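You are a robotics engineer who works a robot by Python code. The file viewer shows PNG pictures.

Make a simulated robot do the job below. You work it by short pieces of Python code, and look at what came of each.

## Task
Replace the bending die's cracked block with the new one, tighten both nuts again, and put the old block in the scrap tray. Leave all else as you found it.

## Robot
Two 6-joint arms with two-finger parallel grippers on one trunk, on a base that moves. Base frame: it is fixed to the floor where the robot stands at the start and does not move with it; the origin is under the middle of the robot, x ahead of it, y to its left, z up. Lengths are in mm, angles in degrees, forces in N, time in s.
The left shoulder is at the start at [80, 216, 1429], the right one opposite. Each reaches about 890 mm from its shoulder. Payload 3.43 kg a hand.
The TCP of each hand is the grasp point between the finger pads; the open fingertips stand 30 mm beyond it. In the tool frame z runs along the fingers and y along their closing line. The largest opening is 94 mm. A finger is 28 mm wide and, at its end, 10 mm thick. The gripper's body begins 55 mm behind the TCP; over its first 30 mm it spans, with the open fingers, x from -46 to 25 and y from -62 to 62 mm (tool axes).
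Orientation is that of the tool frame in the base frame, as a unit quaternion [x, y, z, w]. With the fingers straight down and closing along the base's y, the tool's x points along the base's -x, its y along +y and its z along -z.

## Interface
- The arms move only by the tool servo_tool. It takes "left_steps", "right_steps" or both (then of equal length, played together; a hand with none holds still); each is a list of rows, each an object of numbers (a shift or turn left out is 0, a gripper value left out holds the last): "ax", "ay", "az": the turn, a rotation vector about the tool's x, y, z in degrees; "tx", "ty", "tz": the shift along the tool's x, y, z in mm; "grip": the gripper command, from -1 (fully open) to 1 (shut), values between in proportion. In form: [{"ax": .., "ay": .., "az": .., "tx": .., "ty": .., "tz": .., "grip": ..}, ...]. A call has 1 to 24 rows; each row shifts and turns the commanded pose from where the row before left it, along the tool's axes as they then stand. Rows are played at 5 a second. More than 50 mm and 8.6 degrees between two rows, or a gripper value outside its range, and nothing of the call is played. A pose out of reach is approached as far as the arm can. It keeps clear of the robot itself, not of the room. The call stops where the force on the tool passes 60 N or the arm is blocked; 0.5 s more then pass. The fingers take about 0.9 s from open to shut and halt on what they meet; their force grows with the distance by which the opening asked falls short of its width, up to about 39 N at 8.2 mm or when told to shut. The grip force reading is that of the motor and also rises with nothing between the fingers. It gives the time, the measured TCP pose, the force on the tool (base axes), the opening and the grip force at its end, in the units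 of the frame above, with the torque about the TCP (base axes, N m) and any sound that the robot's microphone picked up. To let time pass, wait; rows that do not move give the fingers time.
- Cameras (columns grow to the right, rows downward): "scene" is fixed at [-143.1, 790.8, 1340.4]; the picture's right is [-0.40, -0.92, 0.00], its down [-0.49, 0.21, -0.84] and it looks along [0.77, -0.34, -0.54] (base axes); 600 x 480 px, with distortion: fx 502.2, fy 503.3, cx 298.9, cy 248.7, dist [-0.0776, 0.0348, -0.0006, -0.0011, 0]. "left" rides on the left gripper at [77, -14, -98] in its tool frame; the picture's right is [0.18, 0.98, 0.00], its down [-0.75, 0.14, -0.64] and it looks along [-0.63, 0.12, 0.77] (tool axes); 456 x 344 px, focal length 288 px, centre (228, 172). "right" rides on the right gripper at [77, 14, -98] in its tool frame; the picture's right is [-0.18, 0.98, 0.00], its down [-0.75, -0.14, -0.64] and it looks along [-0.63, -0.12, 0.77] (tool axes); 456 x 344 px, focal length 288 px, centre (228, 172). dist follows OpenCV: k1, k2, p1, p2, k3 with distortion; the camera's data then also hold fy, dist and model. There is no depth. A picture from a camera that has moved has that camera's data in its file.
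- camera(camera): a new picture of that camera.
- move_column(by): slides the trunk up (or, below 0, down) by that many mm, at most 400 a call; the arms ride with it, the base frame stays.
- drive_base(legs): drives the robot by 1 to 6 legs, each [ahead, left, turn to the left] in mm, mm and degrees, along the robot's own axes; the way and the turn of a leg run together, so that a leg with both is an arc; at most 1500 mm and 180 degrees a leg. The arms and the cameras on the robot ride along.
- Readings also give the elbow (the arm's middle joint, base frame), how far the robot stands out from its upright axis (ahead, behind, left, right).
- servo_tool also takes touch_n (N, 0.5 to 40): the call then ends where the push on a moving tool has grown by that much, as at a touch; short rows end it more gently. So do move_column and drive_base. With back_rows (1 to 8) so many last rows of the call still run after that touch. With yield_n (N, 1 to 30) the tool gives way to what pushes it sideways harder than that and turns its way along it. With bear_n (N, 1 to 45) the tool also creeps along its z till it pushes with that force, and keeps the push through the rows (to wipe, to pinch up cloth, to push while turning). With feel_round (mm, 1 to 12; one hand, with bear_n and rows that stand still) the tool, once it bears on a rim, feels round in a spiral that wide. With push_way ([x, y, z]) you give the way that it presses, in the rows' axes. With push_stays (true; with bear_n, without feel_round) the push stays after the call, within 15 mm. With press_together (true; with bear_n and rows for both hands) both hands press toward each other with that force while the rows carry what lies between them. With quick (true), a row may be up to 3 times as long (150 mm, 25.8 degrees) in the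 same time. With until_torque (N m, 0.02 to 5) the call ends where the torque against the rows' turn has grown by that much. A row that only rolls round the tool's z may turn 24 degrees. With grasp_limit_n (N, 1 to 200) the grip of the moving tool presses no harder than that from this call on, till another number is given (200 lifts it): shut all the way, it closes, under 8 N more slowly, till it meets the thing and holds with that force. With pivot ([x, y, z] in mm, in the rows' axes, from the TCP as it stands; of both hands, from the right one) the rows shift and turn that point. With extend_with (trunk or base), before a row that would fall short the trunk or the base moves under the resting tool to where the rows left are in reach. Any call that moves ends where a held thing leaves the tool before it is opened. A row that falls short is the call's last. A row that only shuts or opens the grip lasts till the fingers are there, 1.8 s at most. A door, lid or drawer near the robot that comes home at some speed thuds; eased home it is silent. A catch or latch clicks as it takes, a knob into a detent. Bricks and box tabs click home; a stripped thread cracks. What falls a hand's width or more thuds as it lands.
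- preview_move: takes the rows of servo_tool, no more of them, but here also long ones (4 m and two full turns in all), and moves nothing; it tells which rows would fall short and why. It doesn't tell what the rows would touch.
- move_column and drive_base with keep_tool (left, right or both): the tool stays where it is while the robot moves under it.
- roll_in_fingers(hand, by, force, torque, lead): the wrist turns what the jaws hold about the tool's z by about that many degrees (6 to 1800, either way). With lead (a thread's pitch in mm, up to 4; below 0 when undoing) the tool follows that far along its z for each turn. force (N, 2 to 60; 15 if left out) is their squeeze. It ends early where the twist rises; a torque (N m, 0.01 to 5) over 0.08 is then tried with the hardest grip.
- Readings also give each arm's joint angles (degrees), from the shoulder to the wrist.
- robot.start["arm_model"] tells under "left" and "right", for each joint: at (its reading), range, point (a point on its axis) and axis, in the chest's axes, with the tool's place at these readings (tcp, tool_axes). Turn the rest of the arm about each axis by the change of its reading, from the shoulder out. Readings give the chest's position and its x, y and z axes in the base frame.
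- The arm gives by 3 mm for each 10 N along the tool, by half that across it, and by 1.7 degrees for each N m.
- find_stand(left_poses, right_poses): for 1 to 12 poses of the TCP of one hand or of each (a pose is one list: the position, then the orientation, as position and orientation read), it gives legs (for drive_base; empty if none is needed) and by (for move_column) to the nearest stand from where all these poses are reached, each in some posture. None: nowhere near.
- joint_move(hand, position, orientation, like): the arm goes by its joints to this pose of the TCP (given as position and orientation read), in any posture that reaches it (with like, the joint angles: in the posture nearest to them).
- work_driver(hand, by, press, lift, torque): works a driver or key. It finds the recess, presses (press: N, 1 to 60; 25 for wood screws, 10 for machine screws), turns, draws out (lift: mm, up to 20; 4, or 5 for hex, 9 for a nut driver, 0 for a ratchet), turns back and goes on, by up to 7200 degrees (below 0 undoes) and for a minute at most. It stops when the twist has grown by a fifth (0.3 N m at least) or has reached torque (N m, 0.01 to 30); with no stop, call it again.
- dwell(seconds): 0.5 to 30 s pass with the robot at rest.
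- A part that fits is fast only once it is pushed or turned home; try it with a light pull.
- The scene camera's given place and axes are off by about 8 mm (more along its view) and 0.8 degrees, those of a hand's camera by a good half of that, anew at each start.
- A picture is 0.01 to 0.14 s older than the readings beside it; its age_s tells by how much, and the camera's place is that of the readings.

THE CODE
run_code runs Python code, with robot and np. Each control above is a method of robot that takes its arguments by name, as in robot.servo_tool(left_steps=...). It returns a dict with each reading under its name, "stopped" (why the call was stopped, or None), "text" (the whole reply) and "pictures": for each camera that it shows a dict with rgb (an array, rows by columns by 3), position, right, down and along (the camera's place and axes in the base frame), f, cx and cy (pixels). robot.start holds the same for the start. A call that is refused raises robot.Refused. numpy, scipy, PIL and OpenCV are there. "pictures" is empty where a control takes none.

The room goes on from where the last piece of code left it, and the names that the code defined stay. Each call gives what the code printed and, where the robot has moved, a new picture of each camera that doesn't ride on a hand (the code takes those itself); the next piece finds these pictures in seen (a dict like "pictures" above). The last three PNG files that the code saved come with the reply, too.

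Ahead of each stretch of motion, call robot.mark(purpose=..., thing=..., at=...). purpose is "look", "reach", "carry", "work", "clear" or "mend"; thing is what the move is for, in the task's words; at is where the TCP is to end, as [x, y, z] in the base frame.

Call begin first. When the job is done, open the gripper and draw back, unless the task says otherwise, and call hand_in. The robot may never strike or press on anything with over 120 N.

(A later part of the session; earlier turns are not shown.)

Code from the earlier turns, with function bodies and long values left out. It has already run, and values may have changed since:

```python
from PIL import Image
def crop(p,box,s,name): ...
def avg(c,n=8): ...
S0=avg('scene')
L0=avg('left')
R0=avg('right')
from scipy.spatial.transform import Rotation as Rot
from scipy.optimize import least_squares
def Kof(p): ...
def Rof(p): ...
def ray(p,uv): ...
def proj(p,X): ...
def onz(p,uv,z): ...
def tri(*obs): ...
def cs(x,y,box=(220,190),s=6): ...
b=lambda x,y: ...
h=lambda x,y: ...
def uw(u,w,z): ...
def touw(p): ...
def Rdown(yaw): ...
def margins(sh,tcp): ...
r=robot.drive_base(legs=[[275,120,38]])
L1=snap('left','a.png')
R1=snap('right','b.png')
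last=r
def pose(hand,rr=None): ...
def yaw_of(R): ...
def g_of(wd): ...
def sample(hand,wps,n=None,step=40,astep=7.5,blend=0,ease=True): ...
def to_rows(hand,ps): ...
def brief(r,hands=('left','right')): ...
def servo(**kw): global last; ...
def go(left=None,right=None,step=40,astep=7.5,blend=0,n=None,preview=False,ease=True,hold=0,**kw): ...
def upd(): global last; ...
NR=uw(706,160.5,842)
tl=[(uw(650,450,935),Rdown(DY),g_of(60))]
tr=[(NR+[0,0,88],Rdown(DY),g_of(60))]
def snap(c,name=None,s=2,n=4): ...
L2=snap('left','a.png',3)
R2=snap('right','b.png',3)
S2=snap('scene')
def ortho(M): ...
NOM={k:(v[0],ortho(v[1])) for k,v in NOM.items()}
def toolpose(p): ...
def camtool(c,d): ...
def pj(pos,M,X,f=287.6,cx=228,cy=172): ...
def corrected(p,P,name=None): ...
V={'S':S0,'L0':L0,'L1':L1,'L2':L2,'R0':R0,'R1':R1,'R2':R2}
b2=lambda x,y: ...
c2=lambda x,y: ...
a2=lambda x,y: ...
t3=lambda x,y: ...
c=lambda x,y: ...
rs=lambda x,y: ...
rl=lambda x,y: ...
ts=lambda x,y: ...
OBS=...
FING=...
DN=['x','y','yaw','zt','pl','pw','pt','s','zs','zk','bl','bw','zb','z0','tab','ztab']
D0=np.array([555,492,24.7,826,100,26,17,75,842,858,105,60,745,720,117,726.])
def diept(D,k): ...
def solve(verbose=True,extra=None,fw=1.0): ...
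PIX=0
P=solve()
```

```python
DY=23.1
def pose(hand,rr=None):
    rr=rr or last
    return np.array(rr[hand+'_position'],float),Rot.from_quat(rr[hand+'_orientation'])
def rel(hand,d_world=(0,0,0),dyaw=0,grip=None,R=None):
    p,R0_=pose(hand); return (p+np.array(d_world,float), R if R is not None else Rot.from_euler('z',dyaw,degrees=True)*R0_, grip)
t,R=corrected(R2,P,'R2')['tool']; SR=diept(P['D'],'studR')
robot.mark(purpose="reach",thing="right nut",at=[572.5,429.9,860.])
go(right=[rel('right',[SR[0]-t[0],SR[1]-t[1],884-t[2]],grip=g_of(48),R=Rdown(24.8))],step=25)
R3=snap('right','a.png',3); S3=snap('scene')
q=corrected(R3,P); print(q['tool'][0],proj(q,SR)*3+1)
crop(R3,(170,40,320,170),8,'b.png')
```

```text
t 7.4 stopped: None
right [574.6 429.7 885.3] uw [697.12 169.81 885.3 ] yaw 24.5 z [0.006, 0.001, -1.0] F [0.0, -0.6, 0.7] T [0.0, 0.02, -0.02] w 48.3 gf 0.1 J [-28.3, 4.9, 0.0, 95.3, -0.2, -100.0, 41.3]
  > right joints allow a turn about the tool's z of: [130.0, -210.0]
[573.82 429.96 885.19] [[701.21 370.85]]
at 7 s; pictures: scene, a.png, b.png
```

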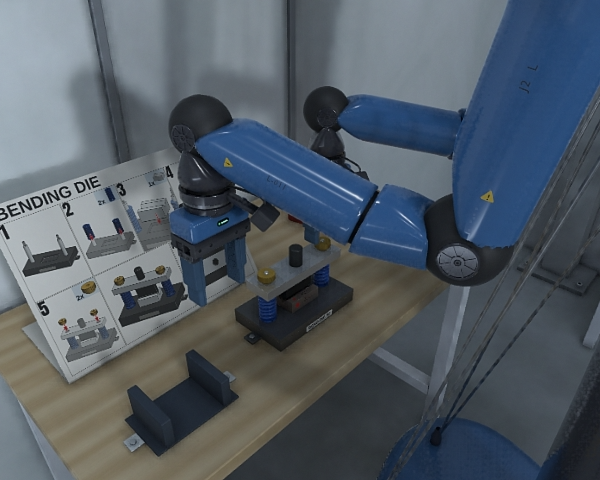

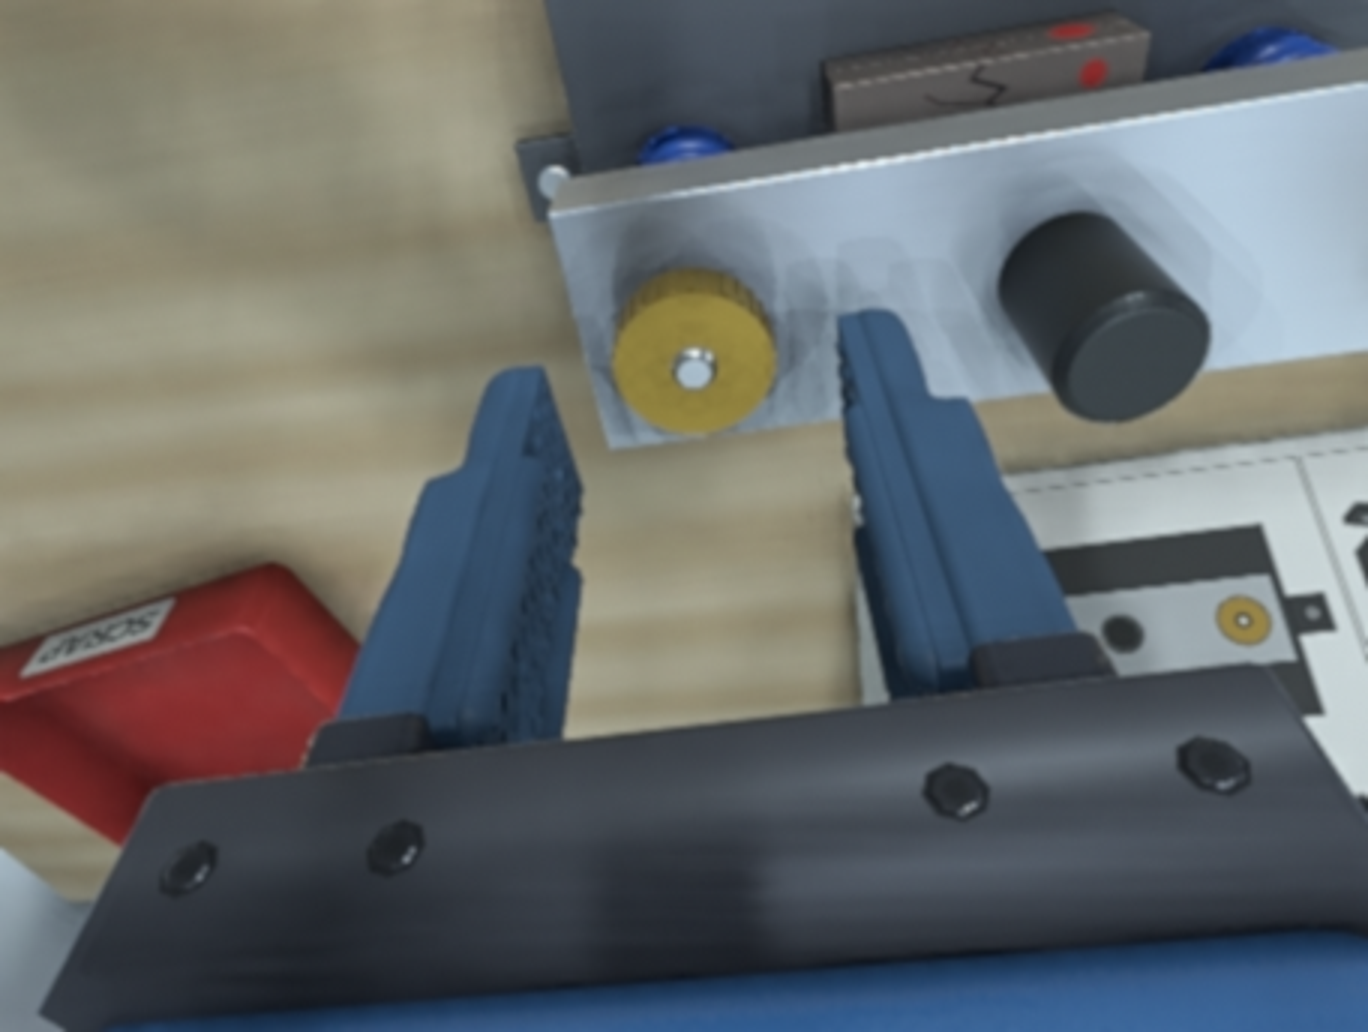

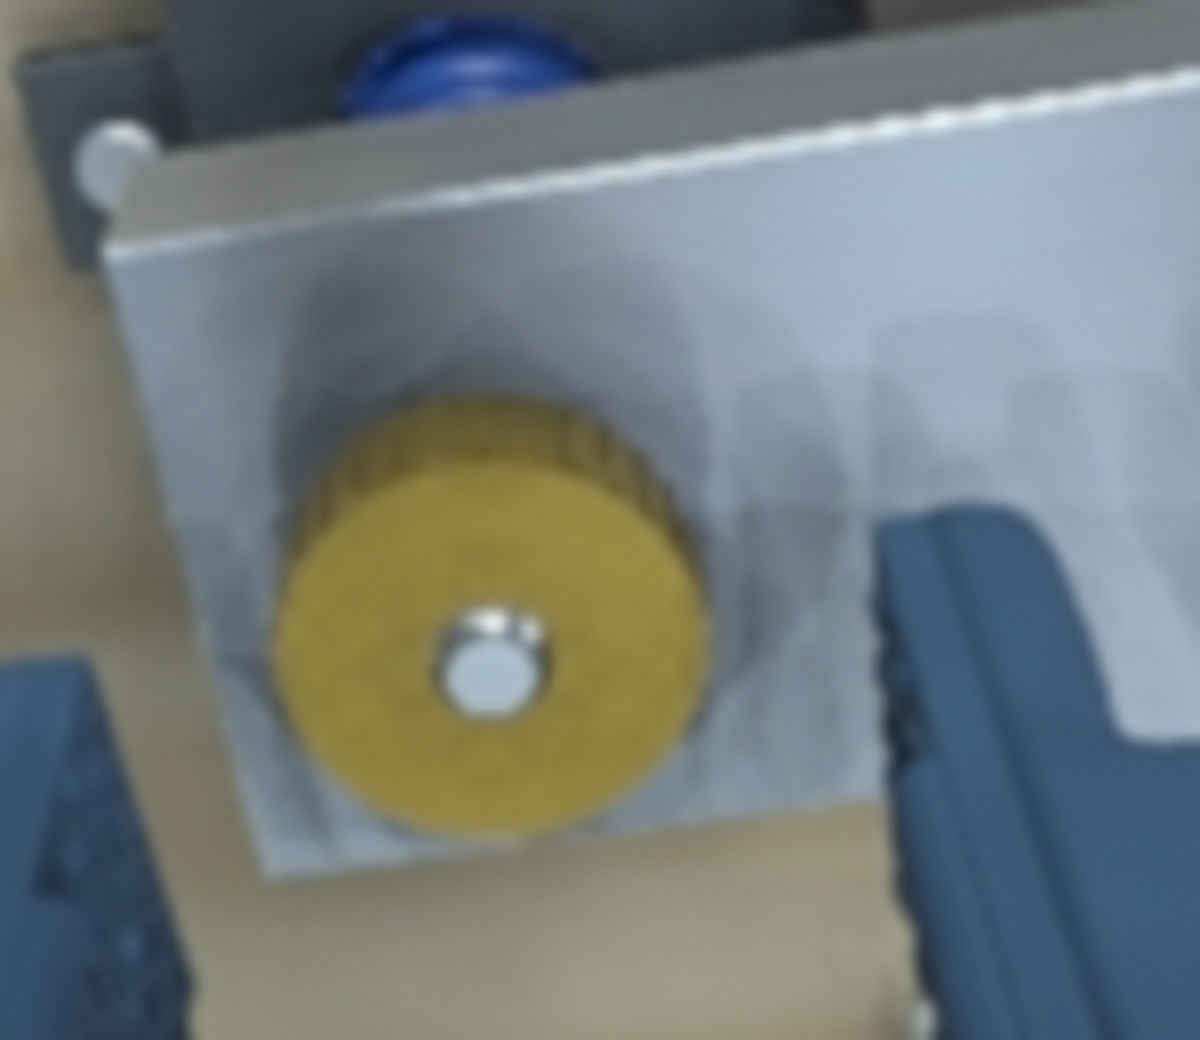

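```python
V['R3']=R3; a3=lambda x,y:cs(x,y,(170,40),8)
OBS+=[('R3','studR',a3(490,676)),('R3','pFR',a3(103,252)),('R3','pBR',a3(267,882)),('R3','tabR',a3(120,168)),('R3','shank',t3(1136,362)),('R3','dot',t3(1071,32)),('R3','dot2',t3(1094,72)),('R3','cardNutL',t3(1243,620)),('R3','kFLb',t3(1115,10))]
FING+=[('right',1,-1,48.2,a3(88,658)),('right',1,1,48.2,a3(875,527))]
P=solve()
q=corrected(R3,P,'R3'); t,R=q['tool']; SR=diept(P['D'],'studR'); print(t,SR,'in tool',R.inv().apply(SR-t))
# nut: top face outline and lower edge
for zt in (840,841,842,843):
    pts=np.array([onz(q,a3(*xy),zt) for xy in [(274,650),(710,640),(490,460),(492,835)]]); print(zt,pts.mean(0),np.linalg.norm(pts[0]-pts[1]),np.linalg.norm(pts[2]-pts[3]))
fr=onz(q,a3(490,460),842)
for dz in (8,10,12): print(dz,(proj(q,fr-[0,0,dz])[0]-[170,40])*8+3.5)
```

```text
('L0', 'pFL') [-1.07  0.14]
fing left 1 -1 93.8 [0.23 0.26]
fing left 1 1 93.8 [ 0.17 -0.57]
fing left -1 1 93.8 [-0.44  0.3 ]
fing left 1 -1 60 [0.5  0.29]
fing left 1 1 60 [-0.26 -0.02]
fing left -1 1 60 [-0.22 -0.41]
fing right 1 -1 93.8 [ 0.09 -0.08]
fing right 1 1 93.8 [ 0.22 -0.2 ]
fing right -1 -1 93.8 [ 0.14 -0.11]
fing right 1 -1 60.3 [-0.74 -0.02]
fing right 1 1 60.3 [0.28 0.13]
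fing right -1 -1 60.3 [-0.17 -0.06]
fing right 1 -1 48.2 [-0.21  0.25]
fing right 1 1 48.2 [0.16 0.12]
cost 28.964605175651638
scene [ 5.23 -3.37 -2.72  0.39 -0.08  0.33] [2.85 2.7  3.48 0.2  0.17 0.16]
left [-5.94  2.76  6.19 -0.09 -0.19 -0.1 ] [0.8  0.47 1.39 0.17 0.16 0.11]
right [ 5.08 -2.51 -1.03  0.07 -0.09 -0.  ] [0.91 0.58 1.47 0.18 0.2  0.13]
fing [13.23 29.58  0.86] [0.2  0.97 0.36]
{'x': (544.6, 1.0), 'y': (495.2, 0.5), 'yaw': (23.0, 0.1), 'zt': (827.5, 1.7), 'pl': (94.5, 0.3), 'pw': (26.7, 0.2), 'pt': (16.9, 0.6), 's': (71.6, 0.3), 'zs': (845.2, 1.7), 'zk': (861.0, 1.7), 'bl': (99.3, 0.5), 'bw': (59.4, 0.4), 'zb': (746.9, 2.0), 'z0': (721.8, 2.2), 'tab': (111.7, 0.5), 'ztab': (727.5, 2.1)}
v_L0 [-0.34 -0.16  0.82  0.02 -0.03  0.01]
v_L1 [ 0.11  0.13  0.09  0.01 -0.01  0.01]
v_L2 [ 0.04  0.03 -0.4  -0.03  0.05 -0.03]
v_R0 [ 0.16  0.11  0.04  0.01 -0.01  0.01]
v_R1 [ 0.17 -0.22  0.02 -0.01 -0.01 -0.01]
v_R2 [ 0.16 -0.33 -0.21 -0.   -0.03 -0.02]
v_R3 [-0.36  0.49 -0.27  0.02  0.03  0.03]
[573.46 430.45 884.91] [572.62 429.33 845.24] in tool [ 1.41 -0.68 39.67]
840 [573.74 429.46 840.  ] 30.84004776667818 30.31987418324749
841 [573.18 429.31 841.  ] 30.624504885930236 30.107966825813524
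842 [572.62 429.16 842.  ] 30.40896200518221 29.896059468379544
843 [572.05 429.   843.  ] 30.19341912443432 29.68415211094569
8 [488.86 407.7 ]
10 [488.59 395.25]
12 [488.33 383.04]
at 7 s; pictures: none, as the robot has not moved
```

```python
def fine(hand,est,target,Rt=None,grip=None):
    "waypoint that moves the tool from its estimated pose est to target (both in the fitted frame)"
    p,R=pose(hand); t,Re=est
    dR=Rot.identity() if Rt is None else Re.inv()*Rt
    return (p+R.apply(Re.inv().apply(np.array(target)-t)),R*dR,grip)
print(R.as_matrix()[:,2].round(4).tolist(),yaw_of(R))
go(right=[fine('right',(t,R),[SR[0],SR[1],860.0],Rdown(yaw_of(R)),g_of(38))],step=12,n=3)
servo(right_steps=[{'grip':g_of(24)},{},{}])
R4=snap('right','a.png',3)
```

```text
[0.004, 0.0021, -1.0] 24.52423286357512
t 8.4 stopped: None
right [572.8 428.8 859.2] uw [695.11 169.69 859.2 ] yaw 24.6 z [-0.005, -0.007, -1.0] F [0.5, -0.7, 0.2] T [-0.02, -0.04, -0.01] w 38.2 gf 0.1 J [-28.2, 4.9, 0.0, 90.5, 0.2, -95.8, 41.1]
  > right joints allow a turn about the tool's z of: [130.0, -210.0]
t 9.6 stopped: None
right [572.7 428.8 859.7] uw [695.02 169.73 859.7 ] yaw 24.6 z [-0.005, -0.005, -1.0] F [0.0, -0.2, 0.8] T [0.0, 0.02, 0.02] w 29.2 gf 22.8 J [-28.2, 4.9, 0.0, 90.6, 0.2, -95.9, 41.1]
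  > right joints allow a turn about the tool's z of: [130.0, -210.0]
at 10 s; pictures: scene, a.png
```

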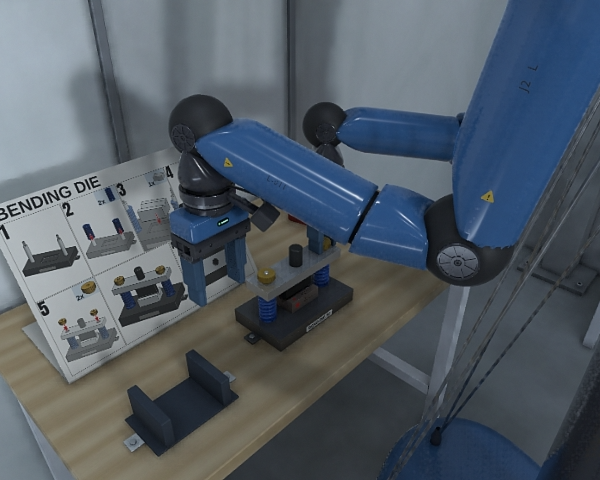

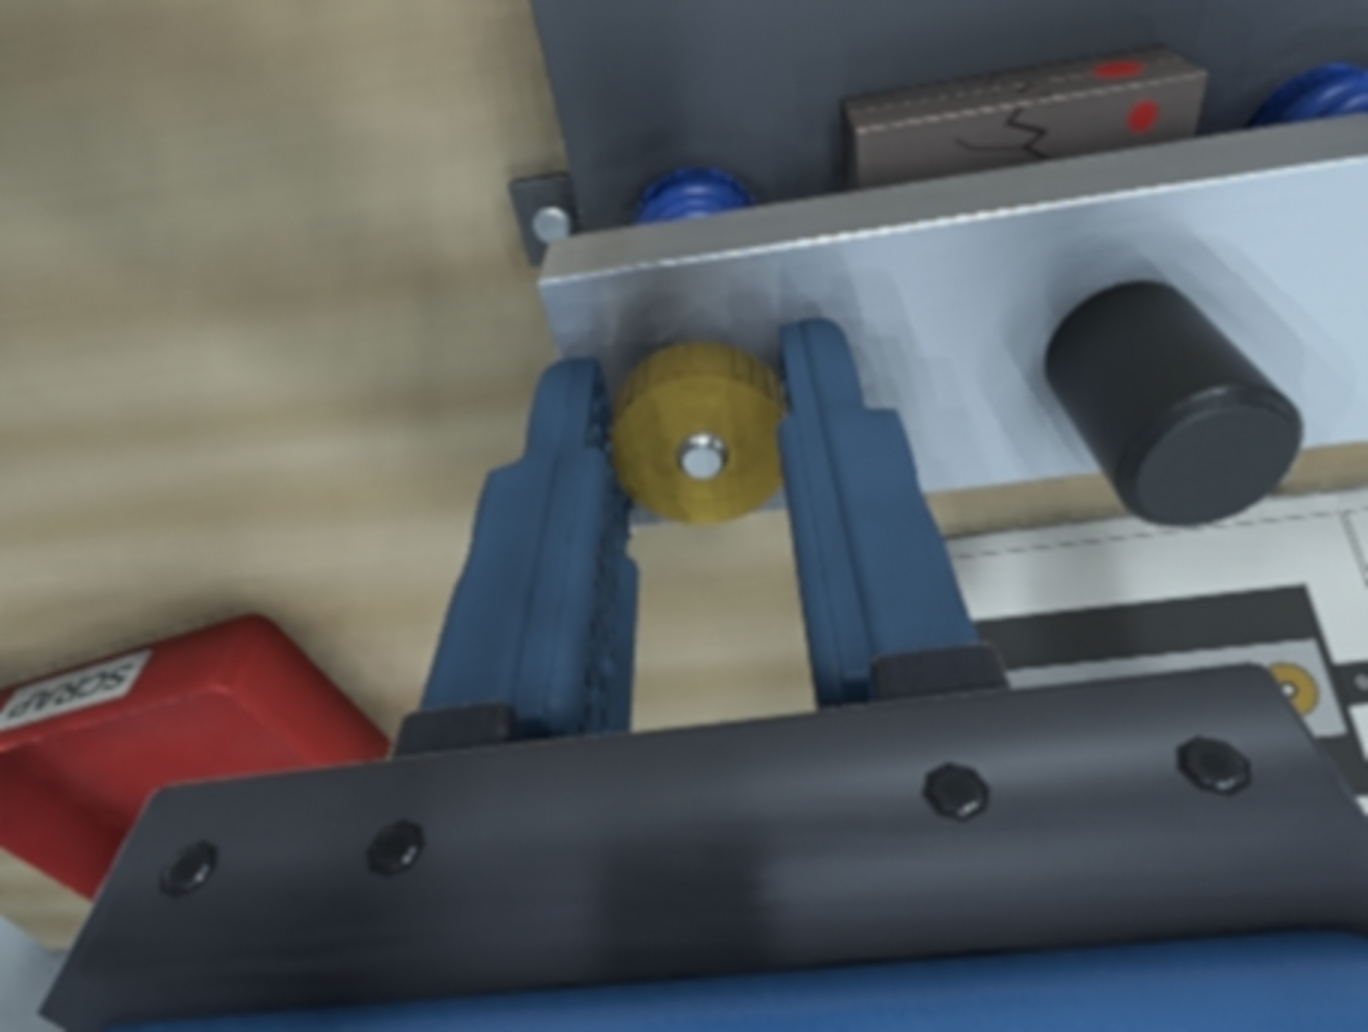

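```python
def roll(hand,**kw):
    global last
    r=robot.roll_in_fingers(hand=hand,**kw); last=r; brief(r,(hand,)); return r
robot.mark(purpose="work",thing="right nut",at=[572.6,429.3,862.])
rr=roll('right',by=-360,force=35,lead=-1.25)
R5=snap('right','a.png',3); S5=snap('scene'); crop(S5,(228,215,368,350),8,'b.png')
```

```text
t 33.1 stopped: None
right [572.5 428.8 860.9] uw [694.83 169.81 860.9 ] yaw -155.5 z [-0.001, -0.006, -1.0] F [0.4, -0.1, -0.4] T [0.01, -0.02, 0.03] w 44.9 gf 0.1 J [-28.3, 4.9, 0.0, 90.9, -0.1, -96.1, -138.7]
  > fingers rolled: -360.0
  > strokes: 3
at 33 s; pictures: scene, a.png, b.png
```

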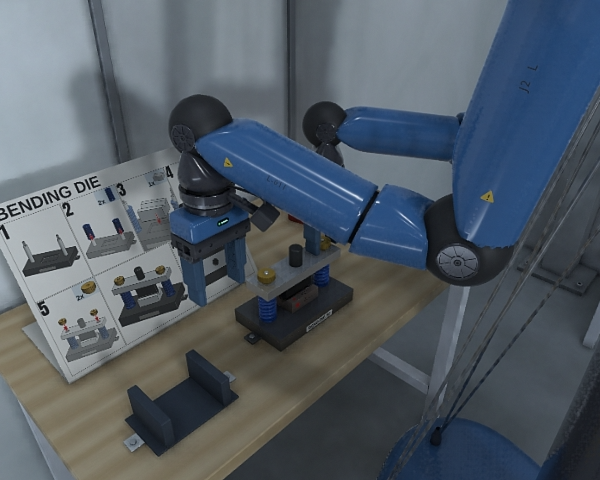

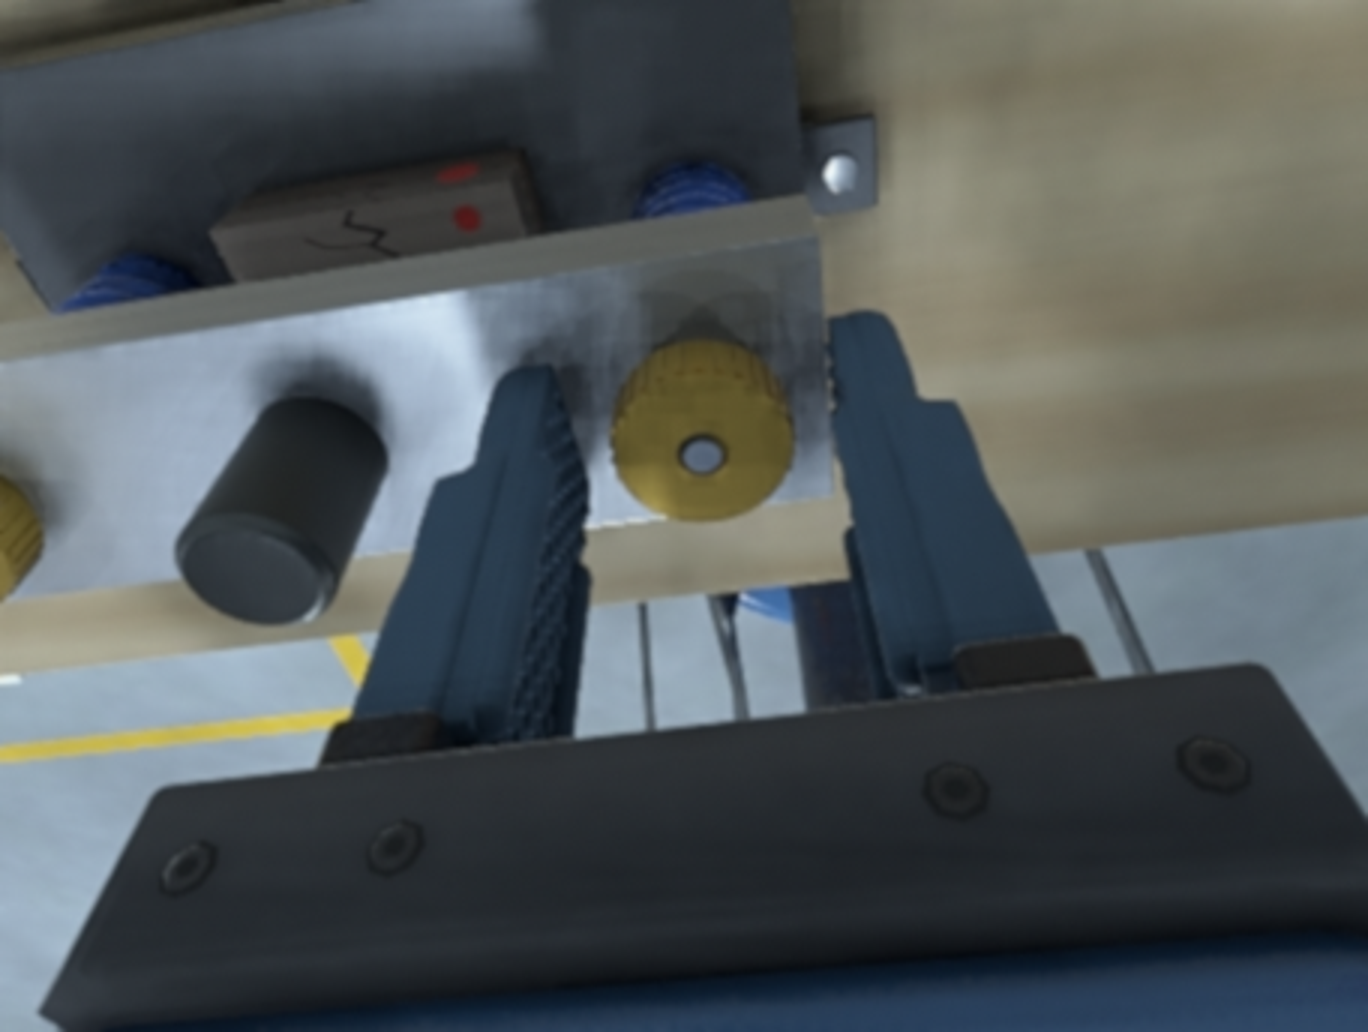

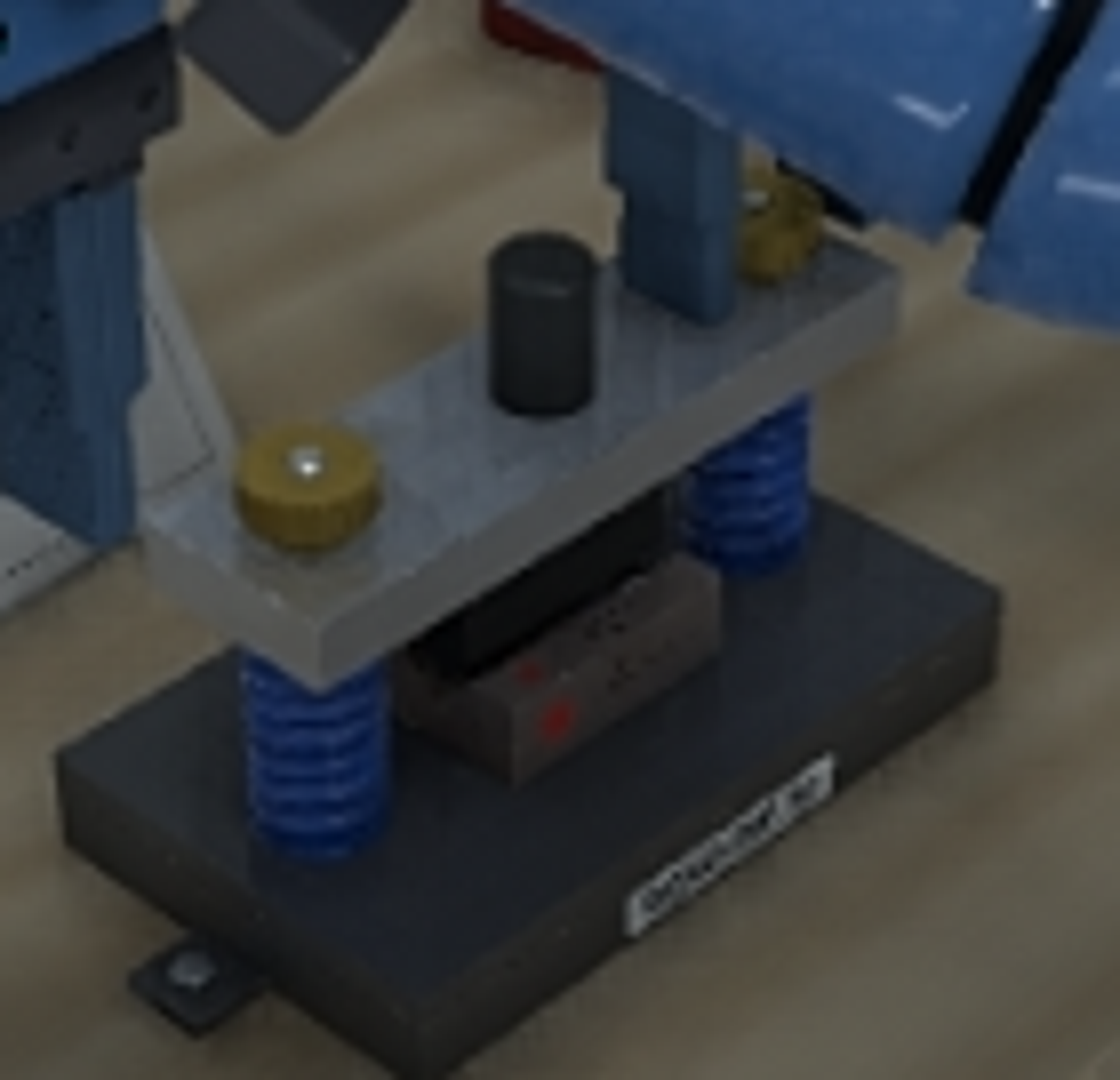

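```python
def side(ps,box,s,name):
    ims=[Image.fromarray(p['rgb']).crop(box) for p in ps]; w_,h_=ims[0].size
    o=Image.new('RGB',(w_*s*len(ims),h_*s))
    for i,im in enumerate(ims): o.paste(im.resize((w_*s,h_*s),Image.BICUBIC),(i*w_*s,0))
    o.save(name)
side([R4,R5],(198,108,270,180),10,'a.png')
side([S2,S5],(308,230,344,262),18,'b.png')
```

```text
at 33 s; pictures: a.png, b.png
```

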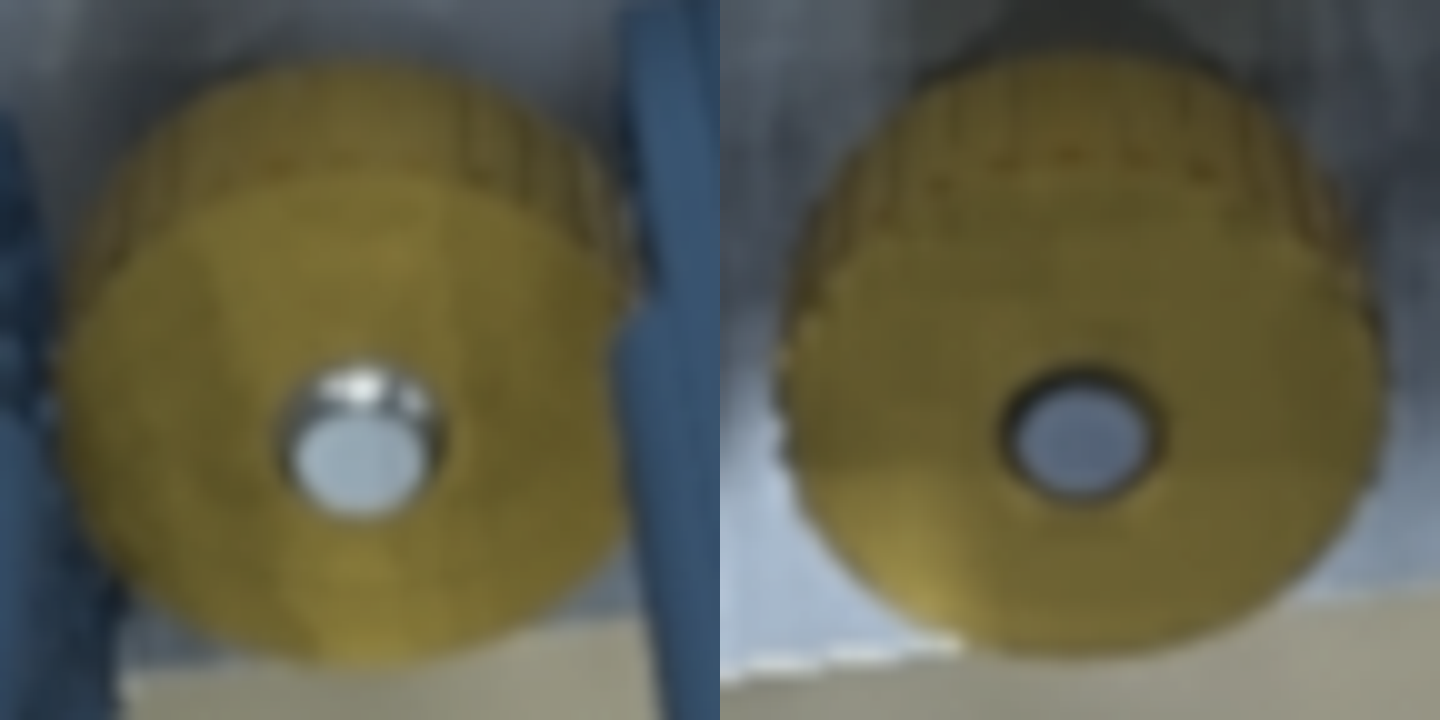

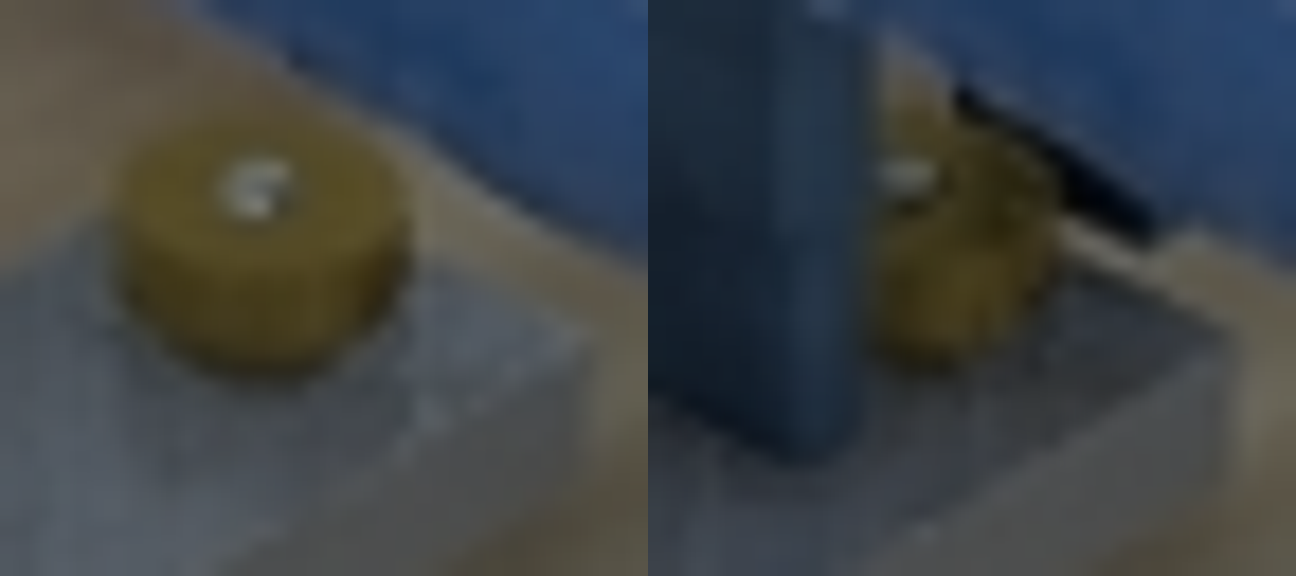

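```python
rr=roll('right',by=-1800,force=20,lead=-1.25)
R6=snap('right','a.png',3); S6=snap('scene'); crop(S6,(228,215,368,350),8,'b.png')
```

```text
t 103.9 stopped: None
right [572.5 428.2 864.4] uw [694.6  169.25 864.4 ] yaw -145.8 z [0.012, -0.005, -1.0] F [-1.0, -0.4, -0.6] T [0.0, 0.0, 0.01] w 45.0 gf 0.1 J [-28.6, 4.6, 0.0, 91.8, -0.6, -96.2, -148.1]
  > fingers rolled: -910.0
  > strokes: 6
at 104 s; pictures: scene, a.png, b.png
```

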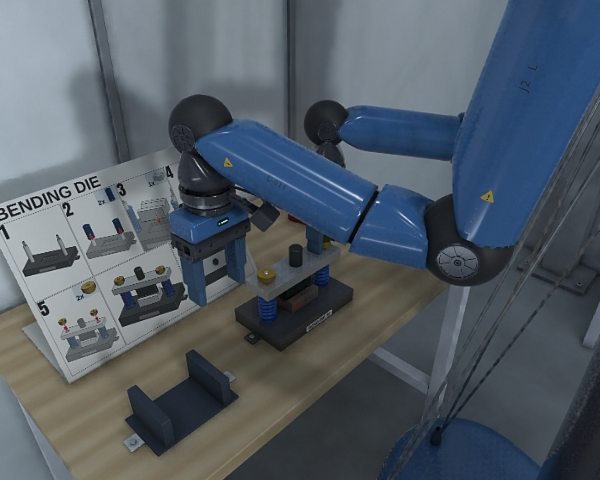

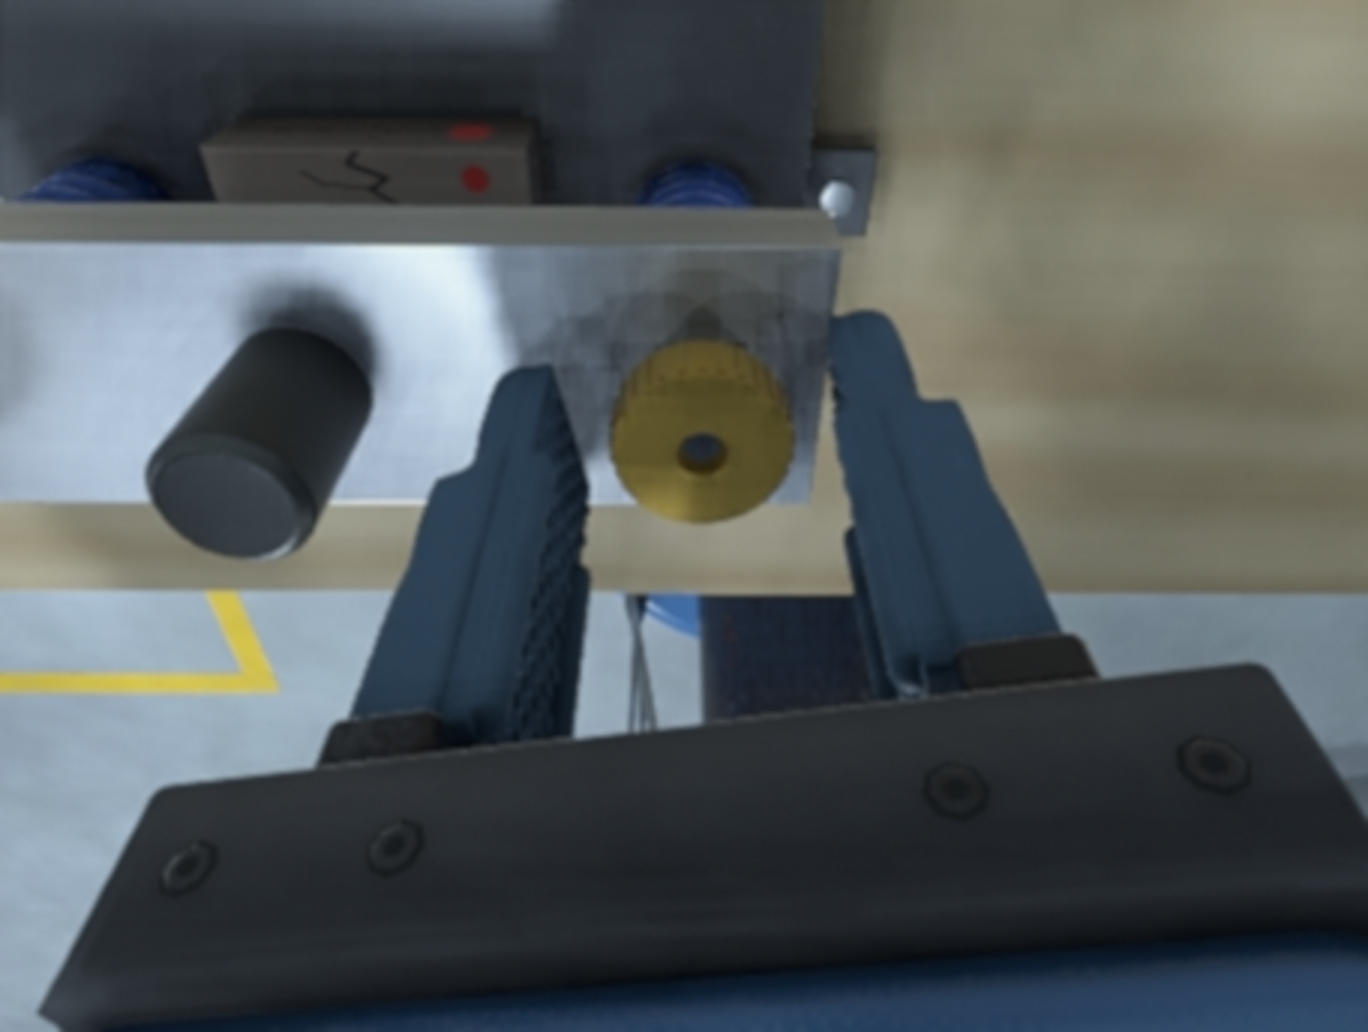

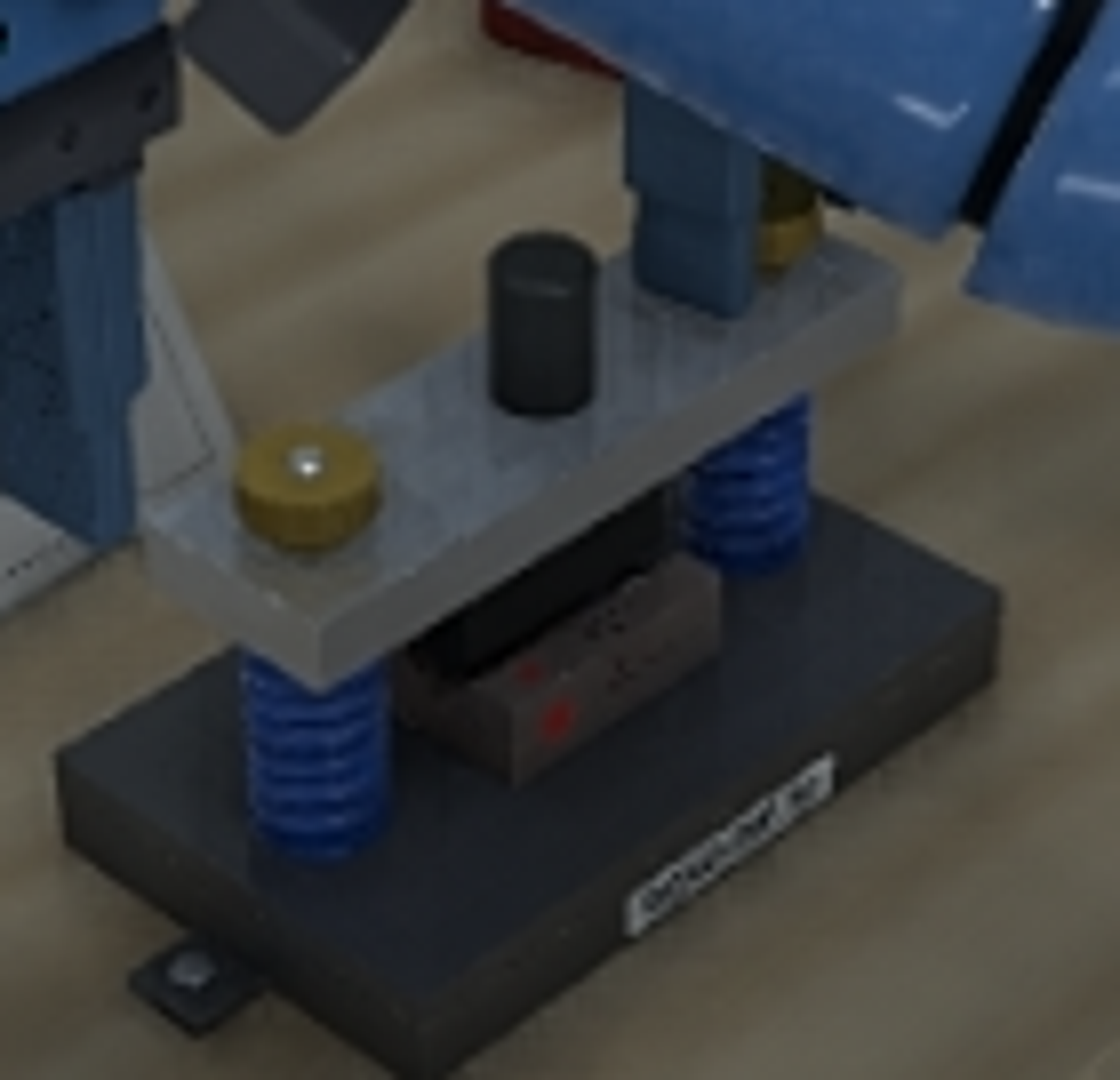

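```python
rr=roll('right',by=-1800,force=20,lead=-1.25)
R7=snap('right','a.png',3); S7=snap('scene'); crop(S7,(228,215,368,350),8,'b.png')
```

```text
t 134.3 stopped: it has come off its thread and is still held
right [573.4 427.9 870.7] uw [695.31 168.63 870.7 ] yaw -145.9 z [0.005, -0.003, -1.0] F [-1.2, -0.6, -1.9] T [0.01, -0.05, 0.0] w 29.2 gf 18.4 J [-28.4, 4.8, 0.0, 92.7, -0.3, -97.5, -148.4]
  > fingers rolled: -360.0
  > strokes: 3
  > stopped: it has come off its thread and is still held
at 134 s; pictures: scene, a.png, b.png
```

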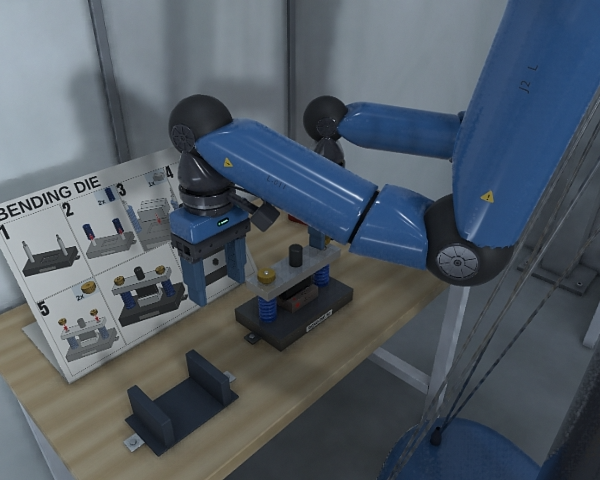

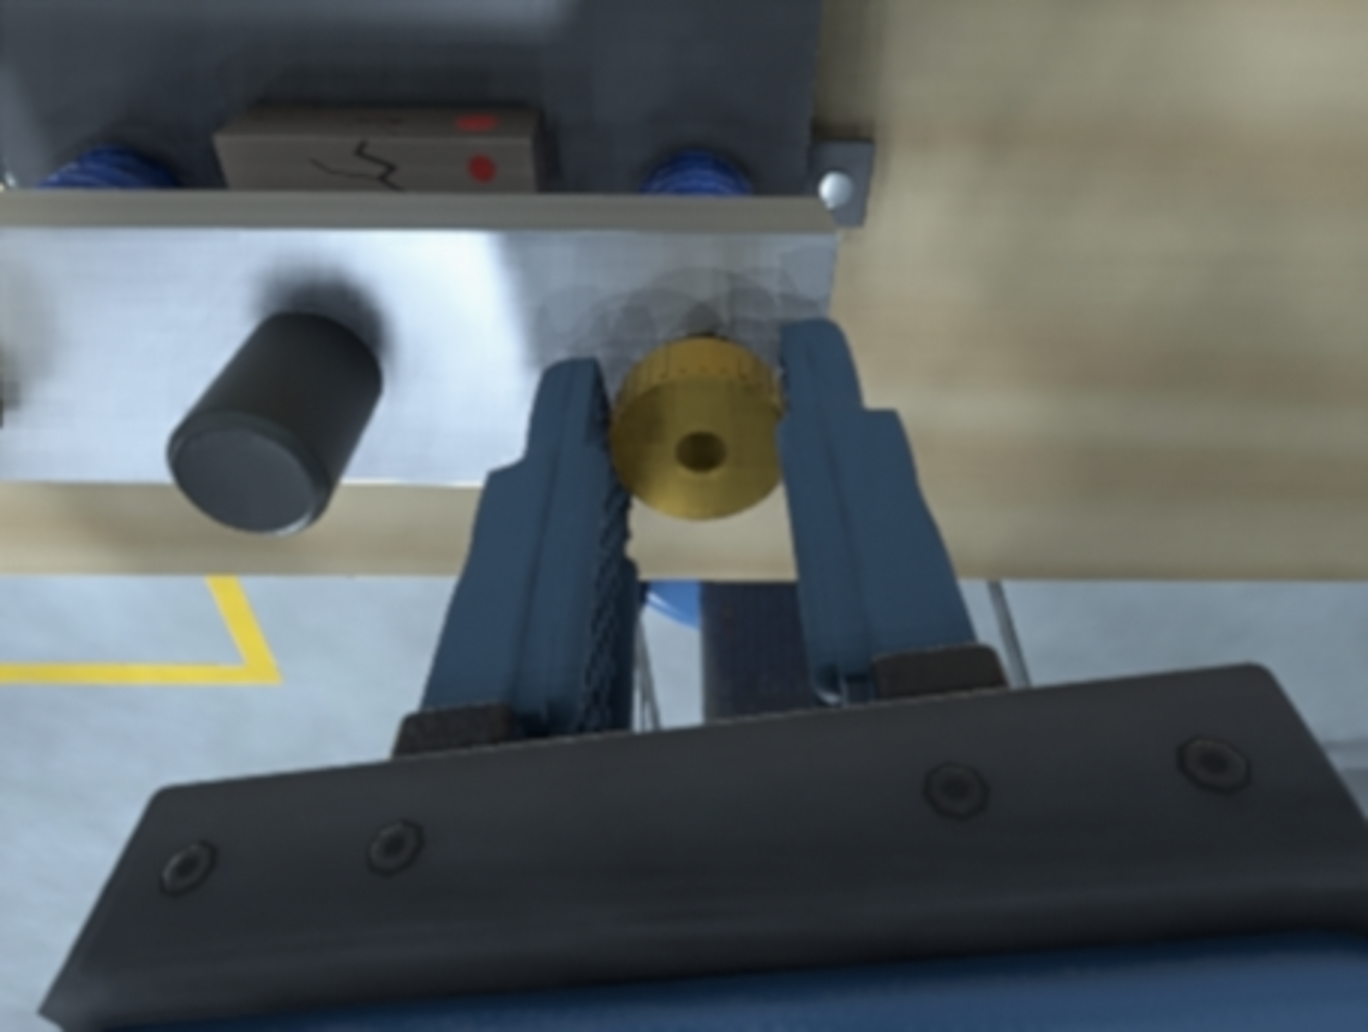

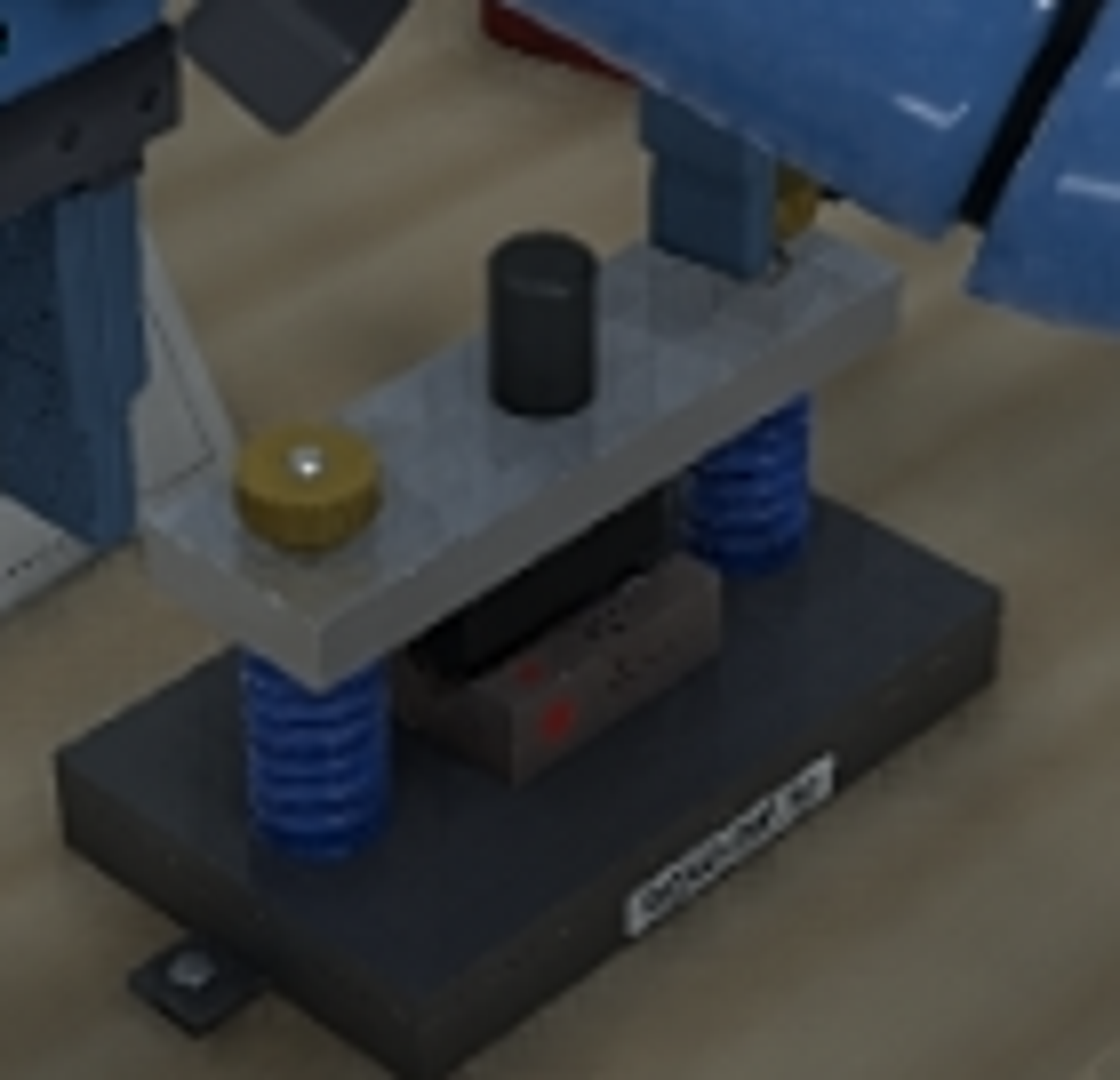

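```python
V['R4']=R4;V['R5']=R5;V['R6']=R6;V['R7']=R7
a4=lambda x,y:cs(x,y,(198,108),10)
OBS+=[('R4','studR',a4(360,463)),('R5','studR',a4(362,440)),('R4','pFR',t3(540,283)),('R4','tabR',t3(550,224)),('R4','shank',t3(1214,466)),('R4','dot',t3(1117,70)),('R4','dot2',t3(1143,117)),
('R5','pBR',t3(819,238)),('R5','pFR',t3(832,498)),('R5','tabR',t3(840,174)),('R5','shank',t3(253,579)),('R6','pBR',t3(842,249)),('R6','pFR',t3(810,503)),('R6','tabR',t3(837,199)),('R6','shank',t3(225,505)),
('R7','pBR',t3(839,234)),('R7','tabR',t3(835,189)),('R7','shank',t3(245,481)),
('R5','dotB',t3(458,173)),('R5','dotB2',t3(467,217)),('R6','dotB',t3(471,132)),('R6','dotB2',t3(476,179)),('R7','dotB',t3(476,123)),('R7','dotB2',t3(482,168))]
OBS=[o for o in OBS if not o[1].startswith('dotB')]
P=solve()
SL=diept(P['D'],'studL');SR=diept(P['D'],'studR');print(SL,SR,touw(SL),touw(SR))
estR=corrected(R7,P,'R7')['tool']; estL=corrected(L2,P,'L2')['tool']
def in_tool(p,uv,zt):
    ct=camtool(p['cam'],P[p['cam']]); v=ct['M'].T@np.array([(uv[0]-228)/287.6,(uv[1]-172)/287.6,1]); return ct['position']+v*(zt-ct['position'][2])/v[2]
print('nut hole in tool',in_tool(R7,t3(700,452),18))
```

```text
('S', 'trayFR') [-0.73 -0.71]
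('S', 'trayBR') [1.04 0.25]
('L0', 'pFL') [-1.1   0.28]
fing left 1 -1 93.8 [0.35 0.23]
fing left 1 1 93.8 [ 0.08 -0.55]
fing left -1 1 93.8 [-0.51  0.37]
fing left 1 -1 60 [0.39 0.24]
fing left 1 1 60 [-0.24  0.01]
fing left -1 1 60 [-0.19 -0.35]
fing right 1 -1 93.8 [ 0.24 -0.16]
fing right 1 1 93.8 [ 0.13 -0.09]
fing right -1 -1 93.8 [ 0.17 -0.11]
fing right 1 -1 60.3 [-0.67 -0.07]
fing right 1 1 60.3 [0.45 0.17]
fing right -1 -1 60.3 [-0.22 -0.04]
fing right 1 -1 48.2 [-0.17  0.22]
fing right 1 1 48.2 [0.4  0.13]
cost 44.050083119288445
scene [ 1.88 -0.08 -3.83  0.14 -0.2   0.39] [2.83 2.75 3.62 0.21 0.18 0.15]
left [-5.56  3.09  5.58 -0.1  -0.05 -0.04] [0.53 0.46 1.16 0.16 0.16 0.11]
right [ 5.46 -3.13 -1.81 -0.01 -0.32  0.  ] [0.52 0.36 1.11 0.14 0.13 0.1 ]
fing [13.3  29.57  1.03] [0.16 0.96 0.21]
{'x': (544.2, 0.3), 'y': (495.2, 0.3), 'yaw': (23.1, 0.1), 'zt': (828.2, 1.2), 'pl': (94.6, 0.3), 'pw': (26.6, 0.1), 'pt': (17.1, 0.6), 's': (71.9, 0.2), 'zs': (845.8, 1.1), 'zk': (862.0, 1.1), 'bl': (99.3, 0.4), 'bw': (59.4, 0.4), 'zb': (747.7, 1.4), 'z0': (722.3, 1.7), 'tab': (111.7, 0.3), 'ztab': (727.9, 1.5)}
v_L0 [-0.48  0.23  0.85  0.04 -0.03  0.05]
v_L1 [ 0.5  -0.49  0.26 -0.03 -0.05 -0.03]
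v_L2 [-0.14  0.49 -0.58 -0.    0.06 -0.03]
v_R0 [-0.06 -0.03 -0.02 -0.    0.   -0.  ]
v_R1 [ 0.18 -0.24  0.11 -0.01 -0.01 -0.01]
v_R2 [ 0.36 -0.45 -0.09  0.01 -0.01 -0.02]
v_R3 [-0.33  0.48 -0.06  0.02  0.03  0.01]
v_R4 [ 0.03 -0.26 -0.15  0.01 -0.04  0.03]
v_R5 [ 0.75 -0.26  0.21  0.   -0.01  0.03]
v_R6 [-0.34  0.3  -0.36  0.02  0.   -0.01]
v_R7 [-0.54  0.32 -0.   -0.01 -0.01 -0.  ]
[516.05 561.31 845.84] [572.33 429.07 845.84] [694.9  313.84 845.84] [694.78 170.12 845.84]
nut hole in tool [-0.86 -0.56 18.  ]
at 134 s; pictures: none, as the robot has not moved
```

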